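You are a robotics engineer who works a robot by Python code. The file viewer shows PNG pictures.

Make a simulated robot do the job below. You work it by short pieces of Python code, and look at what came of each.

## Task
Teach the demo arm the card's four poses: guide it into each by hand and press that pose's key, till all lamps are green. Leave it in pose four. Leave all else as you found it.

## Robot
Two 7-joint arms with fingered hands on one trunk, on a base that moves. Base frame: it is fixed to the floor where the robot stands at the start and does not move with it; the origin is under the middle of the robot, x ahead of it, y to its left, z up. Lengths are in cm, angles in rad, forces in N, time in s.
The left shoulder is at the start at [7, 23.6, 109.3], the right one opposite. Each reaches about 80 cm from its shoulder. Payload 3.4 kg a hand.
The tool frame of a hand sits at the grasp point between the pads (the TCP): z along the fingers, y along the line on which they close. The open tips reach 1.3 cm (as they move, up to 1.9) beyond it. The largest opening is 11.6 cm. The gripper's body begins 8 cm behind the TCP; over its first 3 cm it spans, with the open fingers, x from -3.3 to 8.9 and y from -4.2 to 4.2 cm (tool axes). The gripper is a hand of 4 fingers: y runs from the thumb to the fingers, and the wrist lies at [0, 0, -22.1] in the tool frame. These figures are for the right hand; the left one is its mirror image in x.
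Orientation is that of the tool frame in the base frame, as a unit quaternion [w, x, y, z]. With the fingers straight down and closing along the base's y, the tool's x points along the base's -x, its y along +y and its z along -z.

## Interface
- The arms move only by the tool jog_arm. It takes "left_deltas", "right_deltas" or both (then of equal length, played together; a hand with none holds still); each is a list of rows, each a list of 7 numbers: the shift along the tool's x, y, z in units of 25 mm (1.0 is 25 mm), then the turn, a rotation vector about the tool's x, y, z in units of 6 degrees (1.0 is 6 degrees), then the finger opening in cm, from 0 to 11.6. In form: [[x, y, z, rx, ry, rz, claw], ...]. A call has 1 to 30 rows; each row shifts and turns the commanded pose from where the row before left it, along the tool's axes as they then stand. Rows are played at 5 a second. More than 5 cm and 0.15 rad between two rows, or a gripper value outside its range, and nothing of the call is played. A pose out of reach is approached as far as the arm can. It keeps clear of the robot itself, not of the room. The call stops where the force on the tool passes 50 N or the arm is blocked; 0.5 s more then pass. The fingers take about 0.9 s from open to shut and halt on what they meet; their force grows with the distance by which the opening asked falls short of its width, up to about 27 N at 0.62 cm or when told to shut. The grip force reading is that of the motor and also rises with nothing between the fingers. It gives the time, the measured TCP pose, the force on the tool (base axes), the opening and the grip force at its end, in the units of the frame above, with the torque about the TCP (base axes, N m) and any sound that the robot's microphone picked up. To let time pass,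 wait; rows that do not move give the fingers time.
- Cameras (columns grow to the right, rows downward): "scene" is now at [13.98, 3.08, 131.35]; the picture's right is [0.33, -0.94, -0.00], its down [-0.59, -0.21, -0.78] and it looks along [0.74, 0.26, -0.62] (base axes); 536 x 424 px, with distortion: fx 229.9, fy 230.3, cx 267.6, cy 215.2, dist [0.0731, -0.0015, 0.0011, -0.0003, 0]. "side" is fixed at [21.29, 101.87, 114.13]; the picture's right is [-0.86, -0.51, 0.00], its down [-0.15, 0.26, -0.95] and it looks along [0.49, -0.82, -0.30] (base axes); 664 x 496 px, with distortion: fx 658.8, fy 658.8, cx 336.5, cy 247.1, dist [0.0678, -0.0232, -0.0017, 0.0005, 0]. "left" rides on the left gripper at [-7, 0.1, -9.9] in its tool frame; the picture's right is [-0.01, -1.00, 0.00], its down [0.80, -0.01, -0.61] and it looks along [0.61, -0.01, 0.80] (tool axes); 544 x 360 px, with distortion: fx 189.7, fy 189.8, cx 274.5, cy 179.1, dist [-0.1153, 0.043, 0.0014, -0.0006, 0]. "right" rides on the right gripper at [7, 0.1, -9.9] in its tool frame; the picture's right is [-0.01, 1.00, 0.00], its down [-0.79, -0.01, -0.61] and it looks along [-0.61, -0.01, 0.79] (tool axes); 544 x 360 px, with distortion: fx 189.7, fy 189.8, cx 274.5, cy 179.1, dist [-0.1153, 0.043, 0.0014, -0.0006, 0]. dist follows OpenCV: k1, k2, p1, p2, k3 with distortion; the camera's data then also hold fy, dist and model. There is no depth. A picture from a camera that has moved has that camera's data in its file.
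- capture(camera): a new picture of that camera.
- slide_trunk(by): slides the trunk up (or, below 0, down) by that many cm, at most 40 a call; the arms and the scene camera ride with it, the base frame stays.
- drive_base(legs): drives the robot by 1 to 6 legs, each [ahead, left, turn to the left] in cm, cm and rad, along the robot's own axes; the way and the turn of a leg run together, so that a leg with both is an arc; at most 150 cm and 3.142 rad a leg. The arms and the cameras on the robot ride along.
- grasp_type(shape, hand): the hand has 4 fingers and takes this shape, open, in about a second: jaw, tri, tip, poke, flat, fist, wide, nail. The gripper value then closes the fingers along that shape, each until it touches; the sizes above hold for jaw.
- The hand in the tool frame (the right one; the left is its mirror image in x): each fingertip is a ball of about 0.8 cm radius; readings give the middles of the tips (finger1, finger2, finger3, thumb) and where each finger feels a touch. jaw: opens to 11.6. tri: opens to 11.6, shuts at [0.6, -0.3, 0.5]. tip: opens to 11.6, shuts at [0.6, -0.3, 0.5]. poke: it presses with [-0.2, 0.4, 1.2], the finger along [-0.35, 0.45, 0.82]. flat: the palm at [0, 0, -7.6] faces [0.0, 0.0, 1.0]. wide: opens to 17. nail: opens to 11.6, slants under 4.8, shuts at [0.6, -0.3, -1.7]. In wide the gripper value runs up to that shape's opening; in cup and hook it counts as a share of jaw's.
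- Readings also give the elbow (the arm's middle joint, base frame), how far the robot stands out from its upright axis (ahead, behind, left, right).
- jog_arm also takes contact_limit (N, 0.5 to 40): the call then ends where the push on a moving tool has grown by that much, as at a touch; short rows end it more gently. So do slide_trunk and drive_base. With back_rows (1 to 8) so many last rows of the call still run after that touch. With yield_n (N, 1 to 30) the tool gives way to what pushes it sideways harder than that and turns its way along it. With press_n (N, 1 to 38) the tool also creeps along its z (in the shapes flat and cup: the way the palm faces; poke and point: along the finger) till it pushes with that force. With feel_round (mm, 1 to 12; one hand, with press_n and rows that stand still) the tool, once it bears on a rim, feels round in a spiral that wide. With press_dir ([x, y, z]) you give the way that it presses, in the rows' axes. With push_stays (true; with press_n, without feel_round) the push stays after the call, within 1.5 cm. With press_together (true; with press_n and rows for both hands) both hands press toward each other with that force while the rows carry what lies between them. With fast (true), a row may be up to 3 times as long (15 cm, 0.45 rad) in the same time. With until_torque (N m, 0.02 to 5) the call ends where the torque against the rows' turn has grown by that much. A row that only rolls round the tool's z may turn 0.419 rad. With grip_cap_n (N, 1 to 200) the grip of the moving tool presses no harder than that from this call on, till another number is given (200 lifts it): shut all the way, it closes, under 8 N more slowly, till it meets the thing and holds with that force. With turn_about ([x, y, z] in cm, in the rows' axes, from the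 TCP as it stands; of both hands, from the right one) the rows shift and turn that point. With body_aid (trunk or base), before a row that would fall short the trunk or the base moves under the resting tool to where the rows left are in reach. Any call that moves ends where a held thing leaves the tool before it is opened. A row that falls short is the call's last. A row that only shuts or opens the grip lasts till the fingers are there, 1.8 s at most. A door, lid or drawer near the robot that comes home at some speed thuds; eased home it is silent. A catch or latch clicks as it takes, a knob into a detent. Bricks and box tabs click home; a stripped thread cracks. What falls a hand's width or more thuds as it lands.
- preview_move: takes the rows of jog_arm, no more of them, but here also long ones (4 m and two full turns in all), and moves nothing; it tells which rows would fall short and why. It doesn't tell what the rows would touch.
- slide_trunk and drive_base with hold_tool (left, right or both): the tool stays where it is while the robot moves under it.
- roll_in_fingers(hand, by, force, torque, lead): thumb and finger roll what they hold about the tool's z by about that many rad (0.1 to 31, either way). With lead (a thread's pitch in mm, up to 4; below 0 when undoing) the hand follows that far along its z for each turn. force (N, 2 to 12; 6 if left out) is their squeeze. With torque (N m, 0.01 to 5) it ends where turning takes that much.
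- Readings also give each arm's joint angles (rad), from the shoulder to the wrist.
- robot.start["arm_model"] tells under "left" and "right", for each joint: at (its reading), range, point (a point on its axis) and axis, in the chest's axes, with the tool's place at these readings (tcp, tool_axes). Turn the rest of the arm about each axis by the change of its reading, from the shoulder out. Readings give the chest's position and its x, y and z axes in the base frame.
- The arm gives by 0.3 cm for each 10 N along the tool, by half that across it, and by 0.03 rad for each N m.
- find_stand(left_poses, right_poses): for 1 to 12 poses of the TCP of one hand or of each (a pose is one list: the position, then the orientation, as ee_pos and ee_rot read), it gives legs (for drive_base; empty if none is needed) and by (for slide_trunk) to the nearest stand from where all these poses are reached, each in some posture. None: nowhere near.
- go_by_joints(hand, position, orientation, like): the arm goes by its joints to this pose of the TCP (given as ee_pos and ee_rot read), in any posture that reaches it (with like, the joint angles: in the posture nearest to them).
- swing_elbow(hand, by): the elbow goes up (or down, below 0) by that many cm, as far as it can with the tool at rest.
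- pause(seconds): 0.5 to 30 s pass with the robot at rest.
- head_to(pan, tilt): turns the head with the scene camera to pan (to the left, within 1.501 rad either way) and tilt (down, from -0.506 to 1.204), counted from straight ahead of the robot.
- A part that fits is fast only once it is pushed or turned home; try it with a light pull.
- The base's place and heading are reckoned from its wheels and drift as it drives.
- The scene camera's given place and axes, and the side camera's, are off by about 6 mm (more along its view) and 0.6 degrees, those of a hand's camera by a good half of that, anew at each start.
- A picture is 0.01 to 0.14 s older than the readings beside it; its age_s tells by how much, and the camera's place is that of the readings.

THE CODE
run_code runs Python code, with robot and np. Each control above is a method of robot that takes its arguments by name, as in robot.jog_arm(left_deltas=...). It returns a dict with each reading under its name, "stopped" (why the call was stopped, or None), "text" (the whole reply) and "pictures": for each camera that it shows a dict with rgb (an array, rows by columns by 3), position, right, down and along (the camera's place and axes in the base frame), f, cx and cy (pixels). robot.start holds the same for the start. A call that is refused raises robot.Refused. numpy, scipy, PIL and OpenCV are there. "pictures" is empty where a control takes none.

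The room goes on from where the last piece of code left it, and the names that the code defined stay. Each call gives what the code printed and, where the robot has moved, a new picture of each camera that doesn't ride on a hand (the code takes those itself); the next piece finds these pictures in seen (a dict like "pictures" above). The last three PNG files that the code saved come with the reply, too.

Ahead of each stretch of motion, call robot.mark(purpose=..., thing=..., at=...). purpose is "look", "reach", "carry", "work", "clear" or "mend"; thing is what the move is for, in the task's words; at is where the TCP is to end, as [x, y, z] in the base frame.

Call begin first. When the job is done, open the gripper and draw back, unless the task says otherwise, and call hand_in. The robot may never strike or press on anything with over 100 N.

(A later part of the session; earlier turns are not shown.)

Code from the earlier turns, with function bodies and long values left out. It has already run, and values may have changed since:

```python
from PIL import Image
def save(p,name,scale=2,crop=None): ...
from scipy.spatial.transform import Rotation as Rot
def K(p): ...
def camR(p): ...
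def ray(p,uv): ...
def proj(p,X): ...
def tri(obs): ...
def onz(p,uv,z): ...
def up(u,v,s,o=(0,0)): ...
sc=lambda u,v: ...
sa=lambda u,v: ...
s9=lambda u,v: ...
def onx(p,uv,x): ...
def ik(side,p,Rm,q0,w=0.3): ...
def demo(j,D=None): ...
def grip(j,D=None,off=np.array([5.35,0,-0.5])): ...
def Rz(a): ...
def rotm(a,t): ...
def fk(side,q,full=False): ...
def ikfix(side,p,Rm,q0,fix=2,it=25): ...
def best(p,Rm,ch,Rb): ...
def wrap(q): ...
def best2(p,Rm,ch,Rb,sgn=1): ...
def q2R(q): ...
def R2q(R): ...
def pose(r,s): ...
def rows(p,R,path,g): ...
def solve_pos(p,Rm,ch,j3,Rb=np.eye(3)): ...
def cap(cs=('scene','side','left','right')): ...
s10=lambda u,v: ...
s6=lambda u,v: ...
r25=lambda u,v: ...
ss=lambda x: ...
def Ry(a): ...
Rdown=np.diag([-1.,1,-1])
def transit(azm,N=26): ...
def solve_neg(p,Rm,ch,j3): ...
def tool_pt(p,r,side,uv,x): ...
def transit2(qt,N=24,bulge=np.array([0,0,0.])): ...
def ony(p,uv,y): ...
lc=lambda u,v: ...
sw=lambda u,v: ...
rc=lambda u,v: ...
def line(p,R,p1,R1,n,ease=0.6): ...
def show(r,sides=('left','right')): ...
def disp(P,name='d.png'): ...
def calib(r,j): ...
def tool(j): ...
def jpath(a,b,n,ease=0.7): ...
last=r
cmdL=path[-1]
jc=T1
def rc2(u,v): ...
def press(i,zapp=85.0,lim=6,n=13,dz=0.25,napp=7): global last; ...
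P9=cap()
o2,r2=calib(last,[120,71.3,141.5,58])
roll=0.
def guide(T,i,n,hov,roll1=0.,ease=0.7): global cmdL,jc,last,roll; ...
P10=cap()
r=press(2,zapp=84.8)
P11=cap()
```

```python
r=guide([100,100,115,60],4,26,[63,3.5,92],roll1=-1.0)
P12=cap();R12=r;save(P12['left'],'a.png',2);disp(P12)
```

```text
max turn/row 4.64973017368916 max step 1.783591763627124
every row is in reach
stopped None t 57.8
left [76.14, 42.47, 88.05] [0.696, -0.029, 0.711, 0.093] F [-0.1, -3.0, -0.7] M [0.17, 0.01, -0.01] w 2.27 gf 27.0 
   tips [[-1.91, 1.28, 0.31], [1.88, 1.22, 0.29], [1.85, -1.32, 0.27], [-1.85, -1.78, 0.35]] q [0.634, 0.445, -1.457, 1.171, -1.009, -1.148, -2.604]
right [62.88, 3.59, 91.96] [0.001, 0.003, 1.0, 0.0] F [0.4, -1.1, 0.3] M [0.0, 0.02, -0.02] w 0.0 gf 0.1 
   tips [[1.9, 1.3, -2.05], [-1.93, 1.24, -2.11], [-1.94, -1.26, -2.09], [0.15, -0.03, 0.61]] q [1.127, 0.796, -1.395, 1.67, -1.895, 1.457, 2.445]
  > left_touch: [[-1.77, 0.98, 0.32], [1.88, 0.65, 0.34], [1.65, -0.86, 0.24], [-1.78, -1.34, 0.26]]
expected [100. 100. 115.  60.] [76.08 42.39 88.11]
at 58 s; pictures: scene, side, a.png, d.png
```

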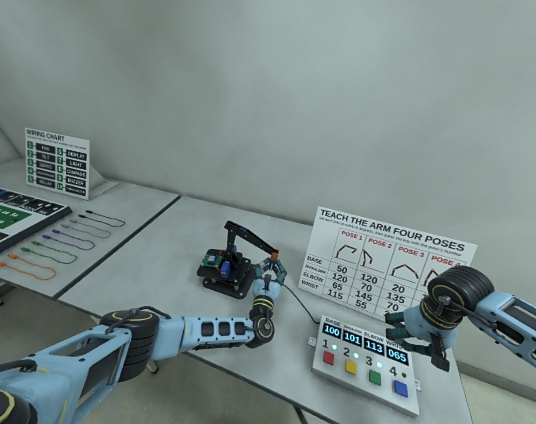

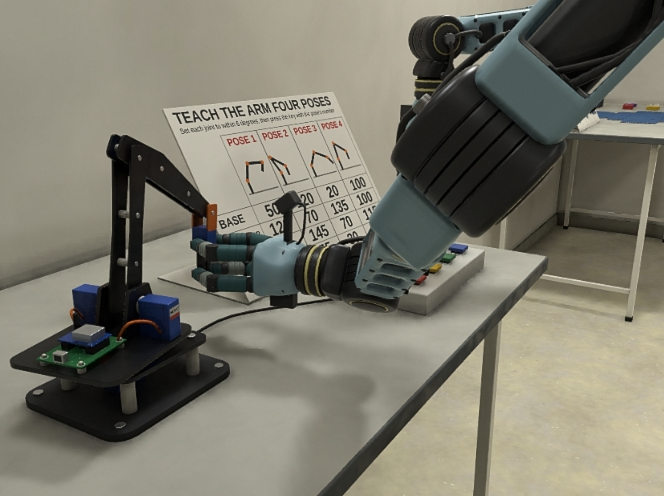

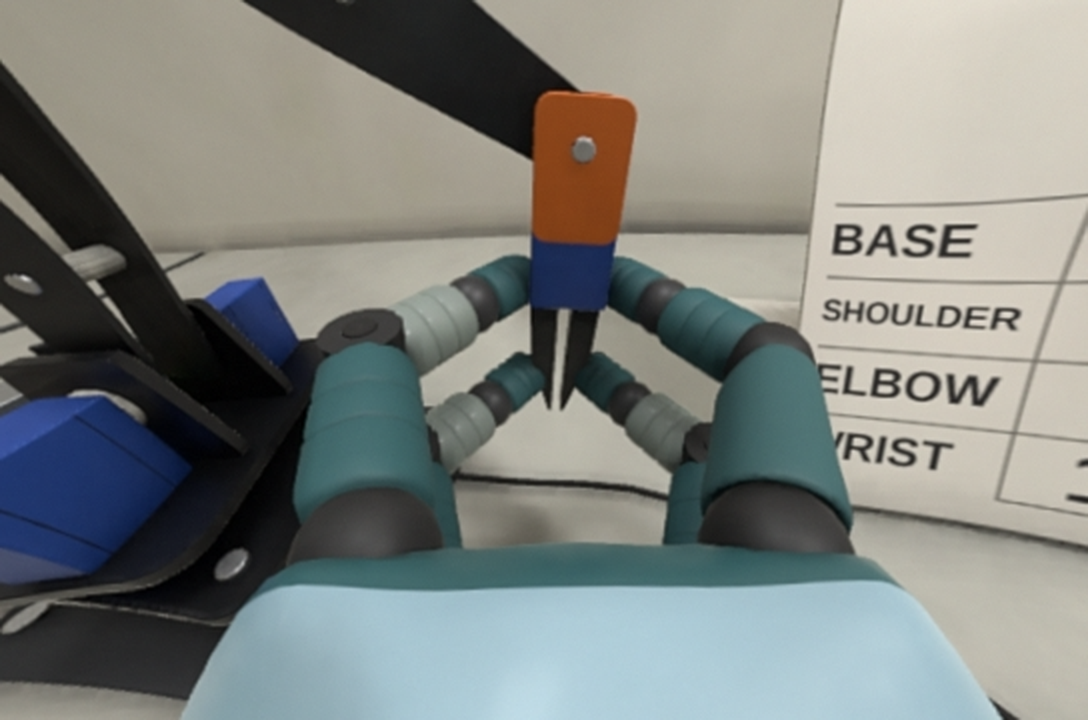

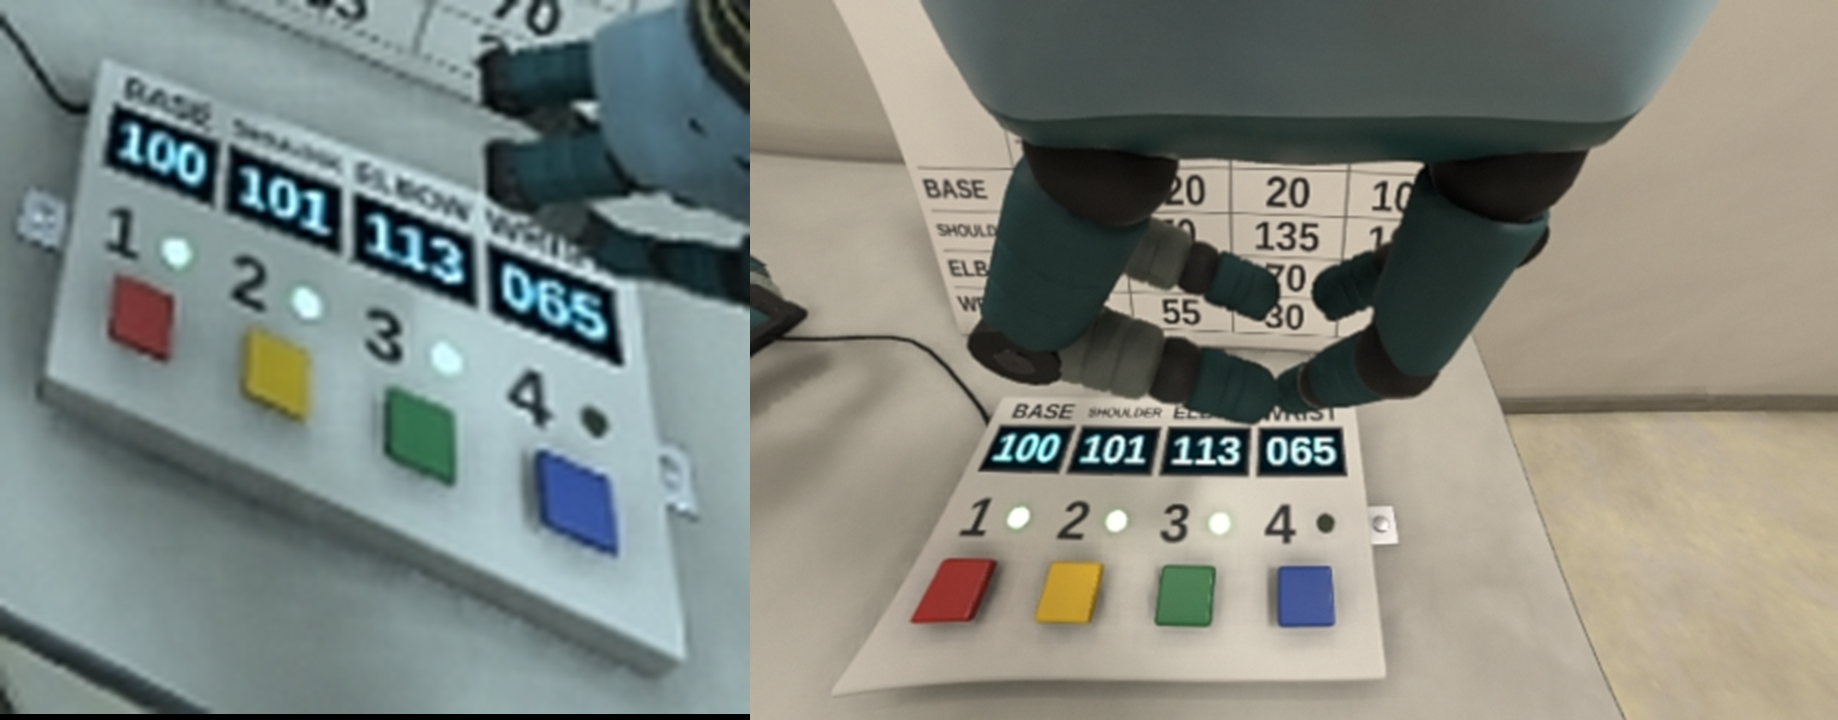

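```python
r=guide([100,99,117,55.2],4,4,None,roll1=-1.0)
P13=cap();R13=r;save(P13['left'],'a.png',2);disp(P13)
```

```text
max turn/row 1.1993750000000114 max step 0.06896667886724132
every row is in reach
stopped None t 59.1
left [76.33, 42.46, 87.8] [0.7, -0.053, 0.708, 0.069] F [0.8, -2.7, -0.8] M [0.22, 0.06, 0.01] w 2.28 gf 27.1 
   tips [[-1.91, 1.28, 0.31], [1.88, 1.22, 0.29], [1.85, -1.32, 0.27], [-1.85, -1.78, 0.35]] q [0.625, 0.435, -1.45, 1.152, -1.025, -1.145, -2.529]
right [62.87, 3.58, 91.95] [0.001, 0.003, 1.0, 0.0] F [-0.7, 0.1, 0.7] M [-0.02, -0.02, -0.03] w 0.0 gf 0.1 
   tips [[1.9, 1.3, -2.05], [-1.93, 1.24, -2.11], [-1.94, -1.26, -2.09], [0.15, -0.03, 0.61]] q [1.127, 0.796, -1.395, 1.67, -1.895, 1.457, 2.445]
  > left_touch: [[-1.77, 0.99, 0.29], [1.78, 0.73, 0.26], [1.72, -0.85, 0.29], [-1.77, -1.31, 0.33]]
expected [100.   99.  117.   55.2] [76.07 42.46 87.9 ]
at 59 s; pictures: scene, side, a.png, d.png
```

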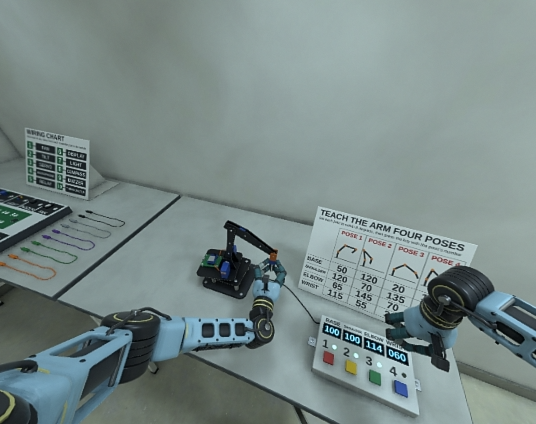

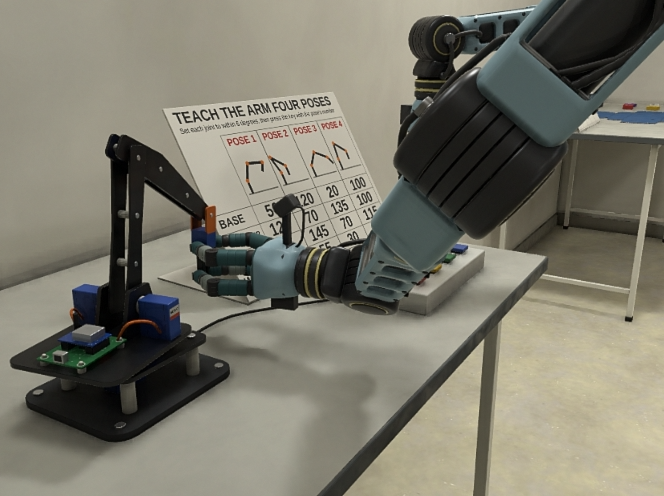

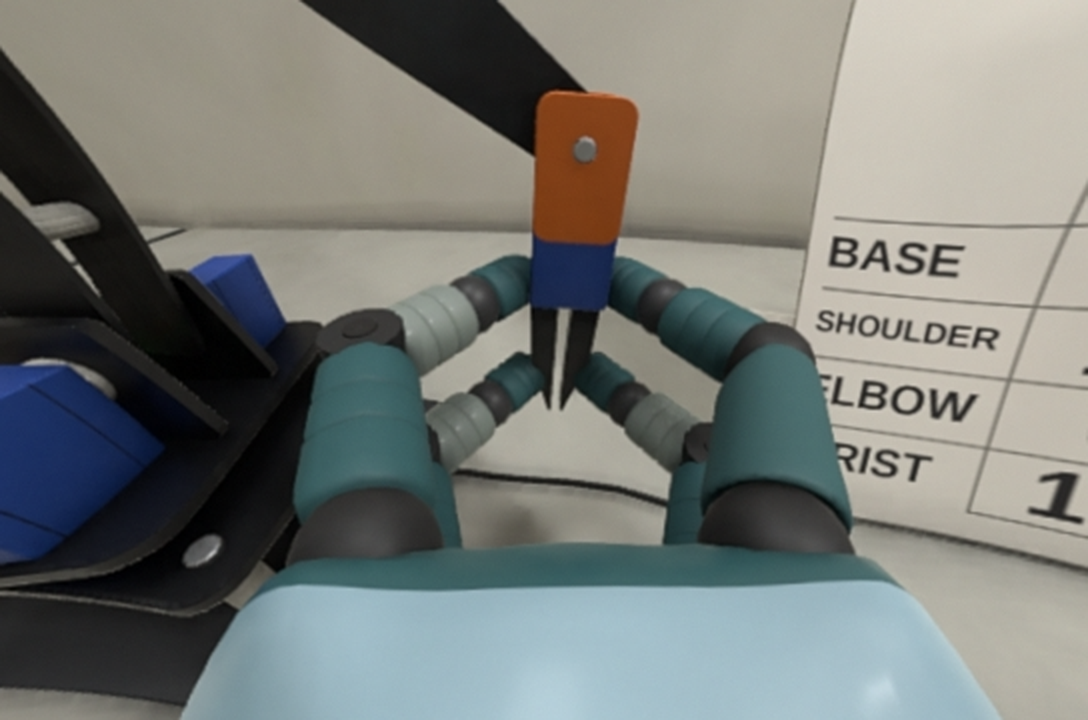

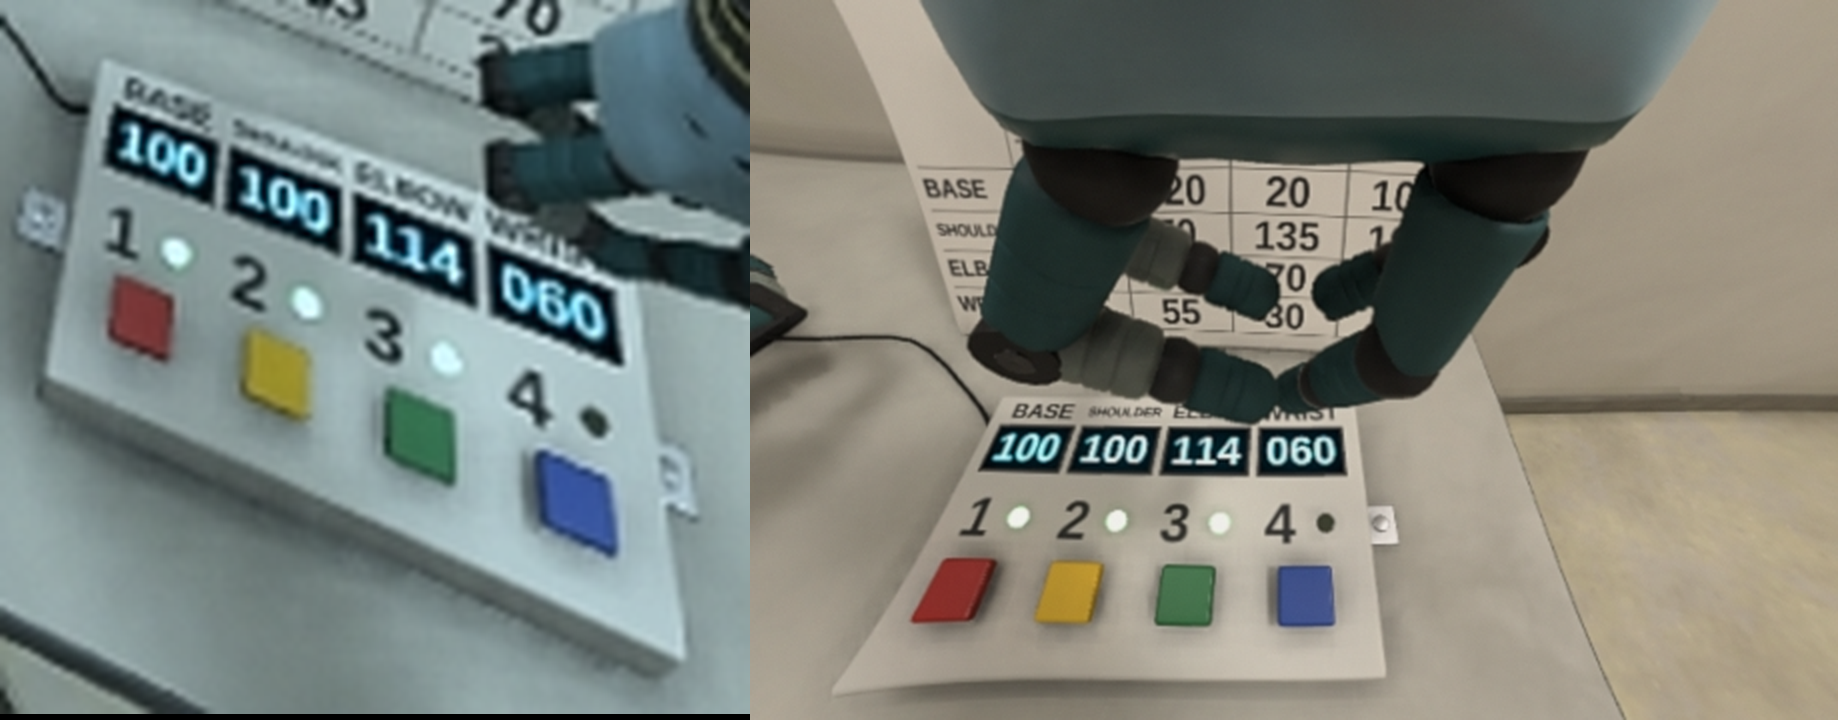

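```python
r=press(3,zapp=84.8);show(r)
P14=cap();disp(P14)
```

```text
above [57.73, 3.0, 84.72] None [0.0, 0.9, -0.3]
stopped None t 63.9
left [76.26, 42.5, 87.92] [0.699, -0.053, 0.709, 0.071] F [-1.1, -0.7, 0.0] M [0.09, 0.04, -0.02] w 2.28 gf 26.8 
   tips [[-1.91, 1.28, 0.31], [1.9, 1.13, 0.31], [1.85, -1.32, 0.27], [-1.86, -1.86, 0.32]] q [0.625, 0.433, -1.45, 1.148, -1.023, -1.143, -2.529]
right [57.85, 2.89, 85.95] [0.0, -0.002, 1.0, -0.001] F [0.8, -0.4, -0.6] M [-0.01, -0.01, 0.0] w 0.0 gf 0.1 
   tips [[1.9, 1.3, -2.05], [-1.93, 1.24, -2.11], [-1.94, -1.26, -2.09], [0.15, -0.03, 0.61]] q [0.984, 0.878, -1.447, 1.791, -2.016, 1.335, 2.515]
  > left_touch: [[-1.76, 0.81, 0.32], [1.69, 0.74, 0.32], [1.77, -0.85, 0.33], [-1.93, -1.32, 0.27]]
  > a touch in row 8; it went on from row 14
  > heard: click
at 64 s; pictures: scene, side, d.png
```

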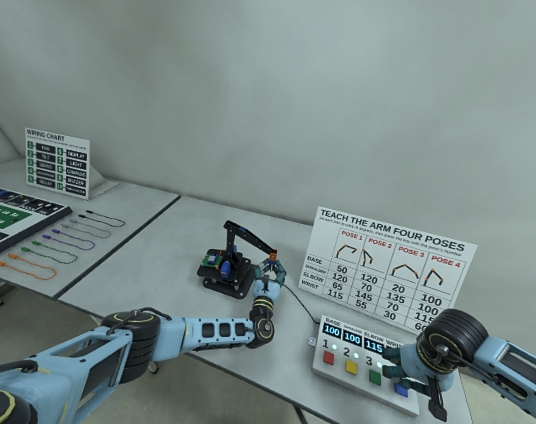

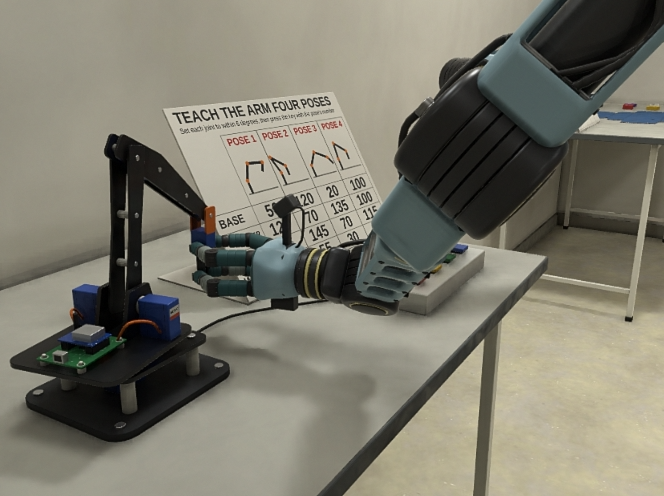

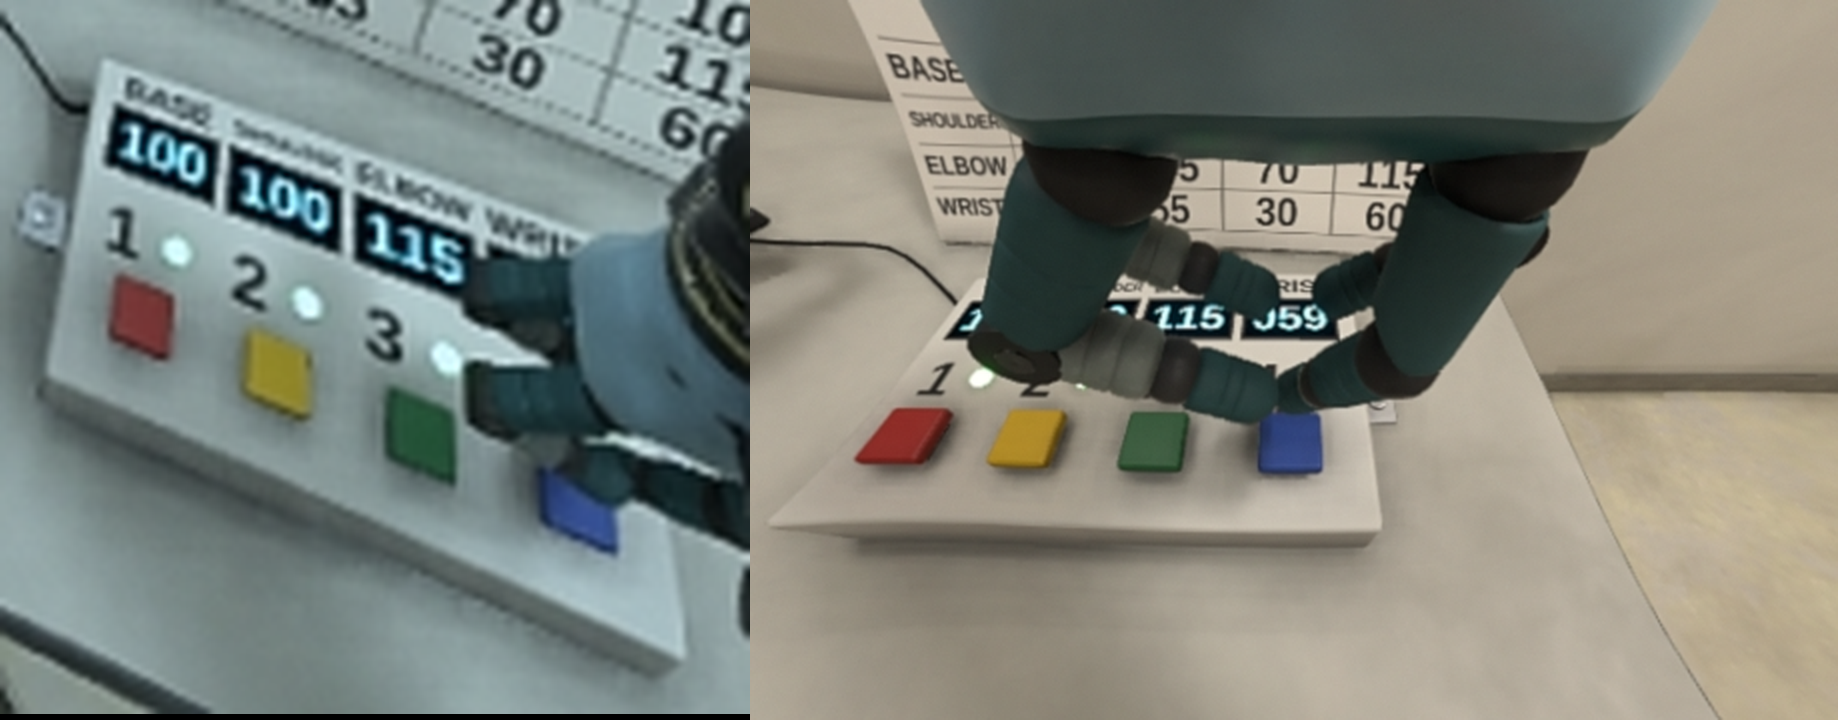

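```python
p0,R0=cmdL
endp=p0-R0[:,2]*13+np.array([0,0,7.])
pathL=[(p0,R0)]*4
n=11
for t in np.linspace(0,1,n+1)[1:]:
    s=0.3*t+0.7*ss(t)
    pathL.append((p0-R0[:,2]*13*s+np.array([0,0,7.])*ss((s-0.25)/0.75),R0))
g=[3.2,4.4,5.5,5.5]+[5.5]*5+list(np.linspace(5.5,11.6,7)[1:])
pR,RR_=pose(last,'right')
pr=line(pR,RR_,np.array([61,0,102.]),Rdown,len(pathL))
kw=dict(left_deltas=rows(p0,R0,pathL,g),right_deltas=rows(pR,RR_,pr,0))
pv=robot.preview_move(**kw)['text'];print(pv);assert 'short' not in pv
robot.mark(purpose="clear",thing="demo arm",at=endp.round(1).tolist())
r=robot.jog_arm(**kw);last=r;show(r);cmdL=pathL[-1]
P15=cap();save(P15['left'],'a.png',2);disp(P15)
```

```text
every row is in reach
left fingertips at the last pose, as now bent (base frame): [[63.6, 41.6, 96.9], [63.6, 41.5, 93.1], [64.0, 39.1, 93.0], [64.1, 38.5, 96.8]]
right fingertips at the last pose, as now bent (base frame): [[59.1, 1.4, 104.2], [62.9, 1.3, 104.2], [62.9, -1.2, 104.2], [60.9, 0.1, 101.5]]
stopped None t 67.5
left [63.43, 40.16, 94.97] [0.699, -0.054, 0.709, 0.07] F [-0.2, 0.4, 0.5] M [-0.01, -0.01, 0.02] w 11.59 gf 0.2 
   tips [[-1.81, 6.55, 0.44], [1.88, 6.62, 0.5], [1.89, -6.54, 0.52], [-1.9, -6.67, 0.49]] q [0.464, 0.705, -1.464, 1.864, -1.037, -1.459, -2.847]
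right [60.99, -0.02, 102.04] [-0.001, 0.003, 1.0, -0.001] F [-0.4, -0.1, -0.4] M [0.03, -0.01, 0.02] w 0.0 gf 0.1 
   tips [[1.9, 1.3, -2.05], [-1.93, 1.24, -2.11], [-1.94, -1.26, -2.09], [0.15, -0.03, 0.61]] q [1.225, 0.969, -1.244, 1.861, -1.747, 1.663, 2.431]
at 68 s; pictures: scene, side, a.png, d.png
```

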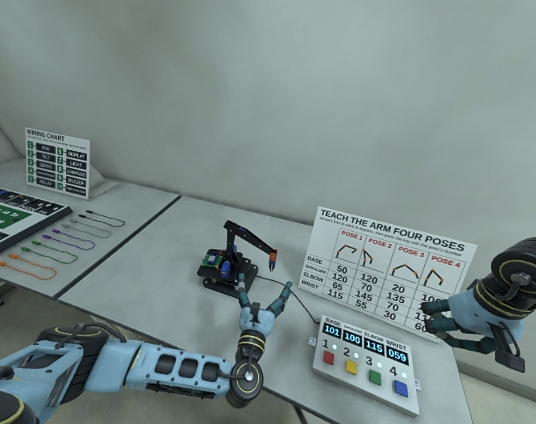

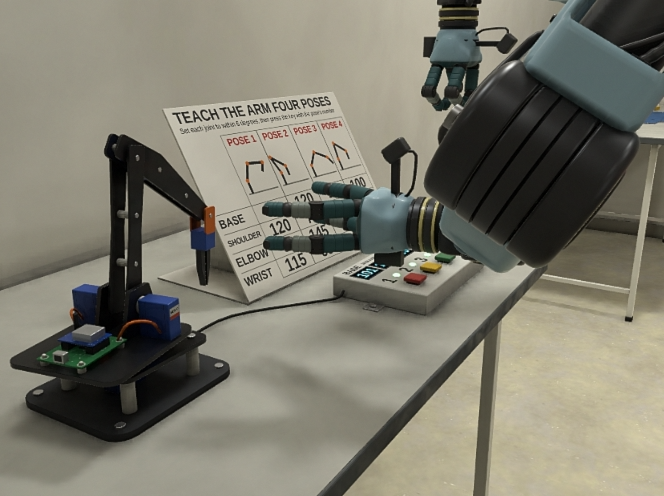

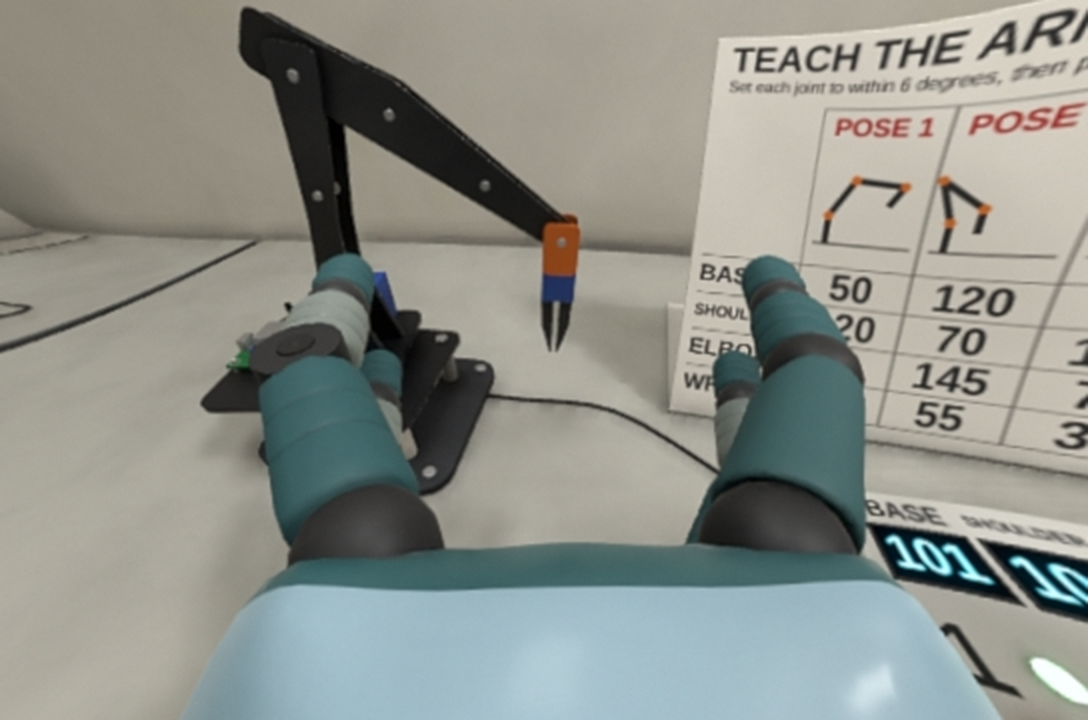

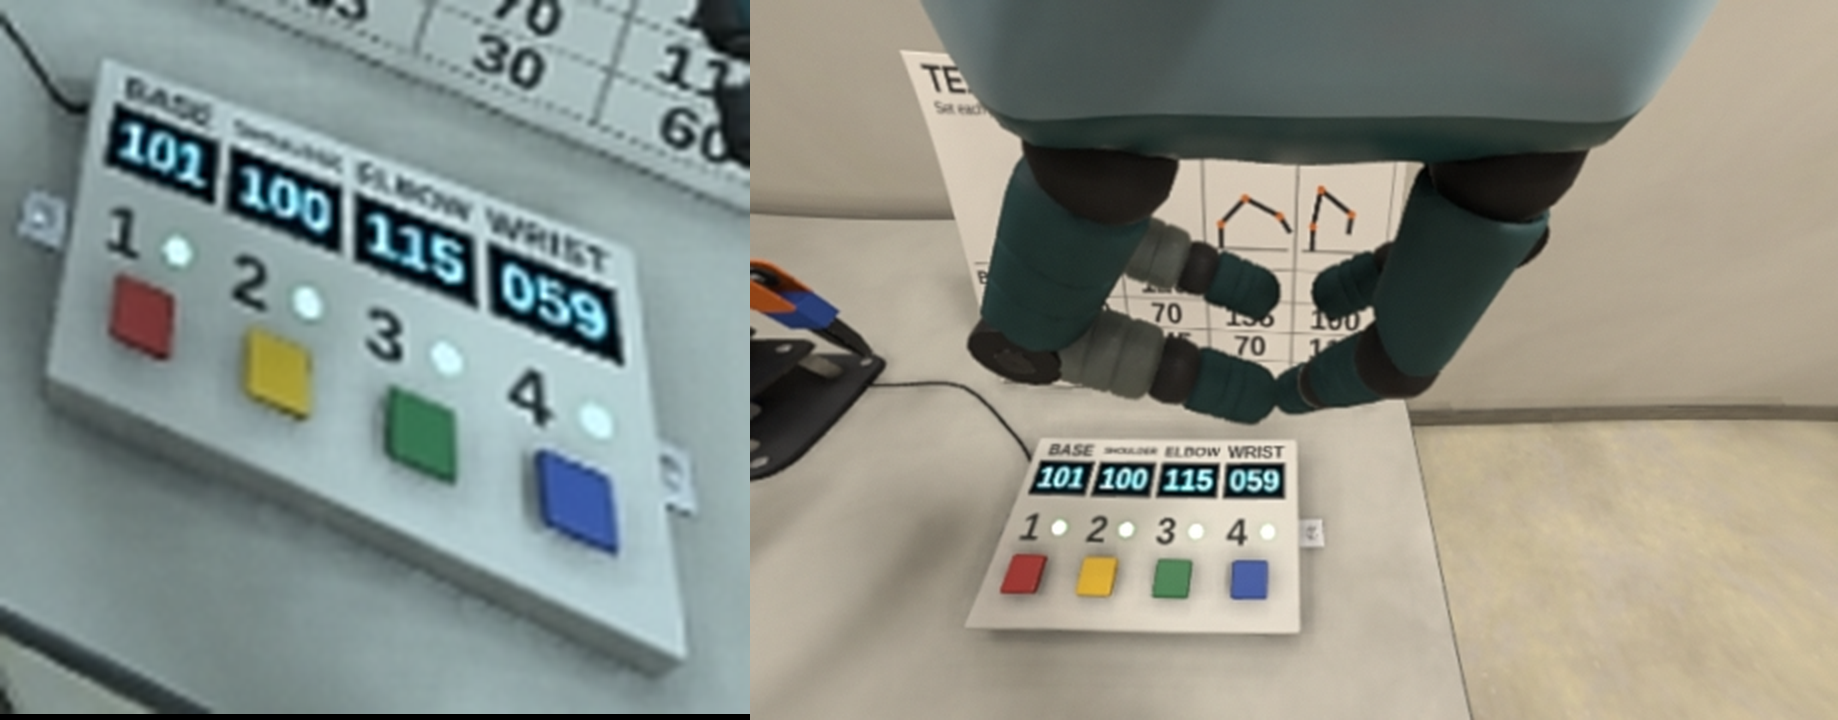

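```python
robot.mark(purpose="clear",thing="pose 4 key",at=[61,0,102])
r=robot.grasp_type(shape="jaw",hand="right")
r=robot.pause(seconds=2);last=r;show(r)
P16=cap();disp(P16)
Image.fromarray(P16['right']['rgb']).rotate(180).crop((100,210,290,320)).resize((1330,770),Image.LANCZOS).save('a.png')
```

```text
stopped None t 70.4
left [63.44, 40.16, 94.98] [0.7, -0.054, 0.709, 0.07] F [-1.0, 0.3, 0.4] M [0.01, 0.04, 0.03] w 11.59 gf 0.1 
   tips [[-1.81, 6.55, 0.44], [1.88, 6.62, 0.5], [1.89, -6.54, 0.52], [-1.9, -6.67, 0.49]] q [0.464, 0.705, -1.464, 1.862, -1.037, -1.459, -2.847]
right [60.96, 0.01, 102.05] [-0.001, 0.003, 1.0, -0.001] F [0.0, -0.1, 1.1] M [0.01, 0.0, -0.01] w 11.59 gf 0.0 
   tips [[1.87, 6.69, 0.44], [-1.9, 6.63, 0.52], [-1.92, -6.57, 0.48], [1.91, -6.57, 0.49]] q [1.225, 0.969, -1.244, 1.862, -1.747, 1.663, 2.433]
at 70 s; pictures: scene, side, d.png, a.png
```

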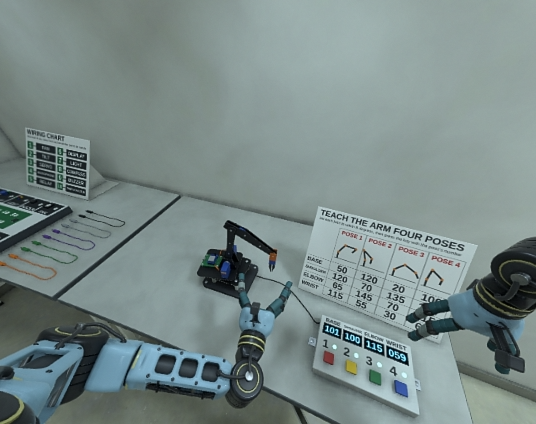

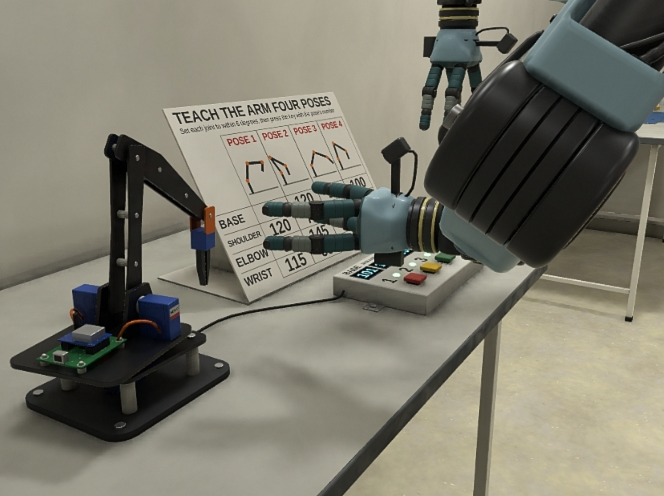

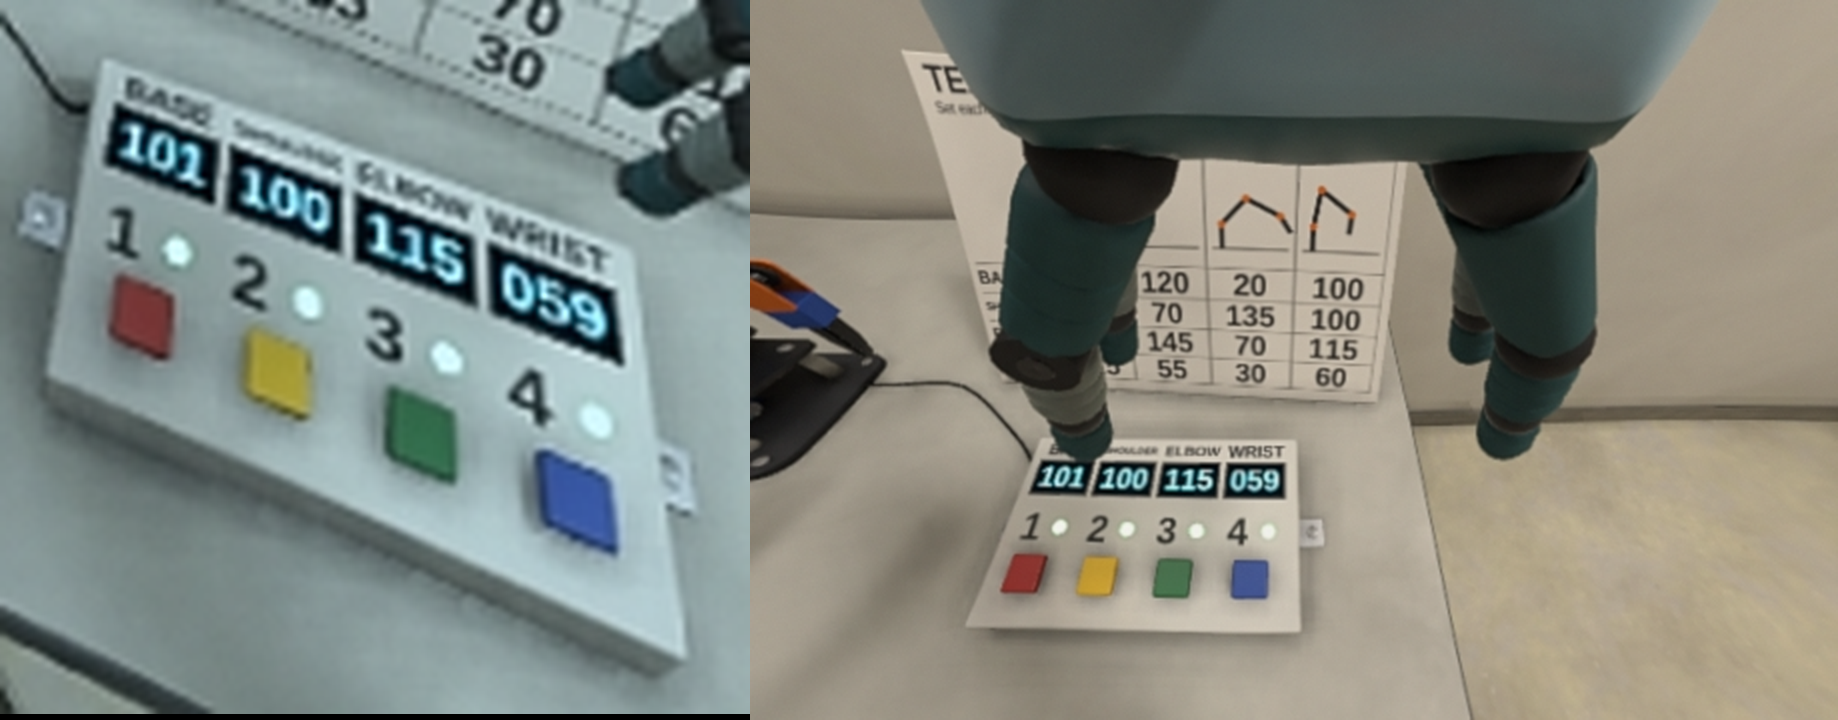

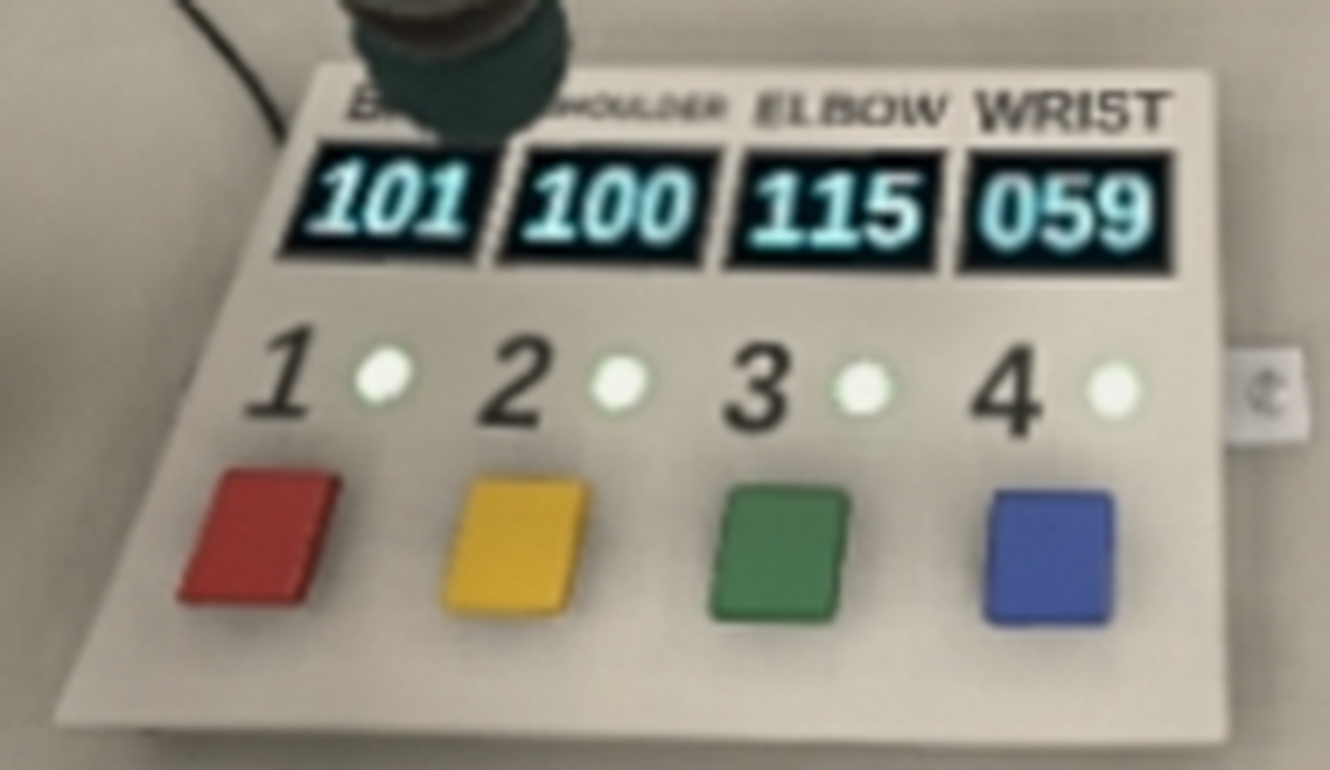

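Request:
hand_in()

```text
Handed in.
```

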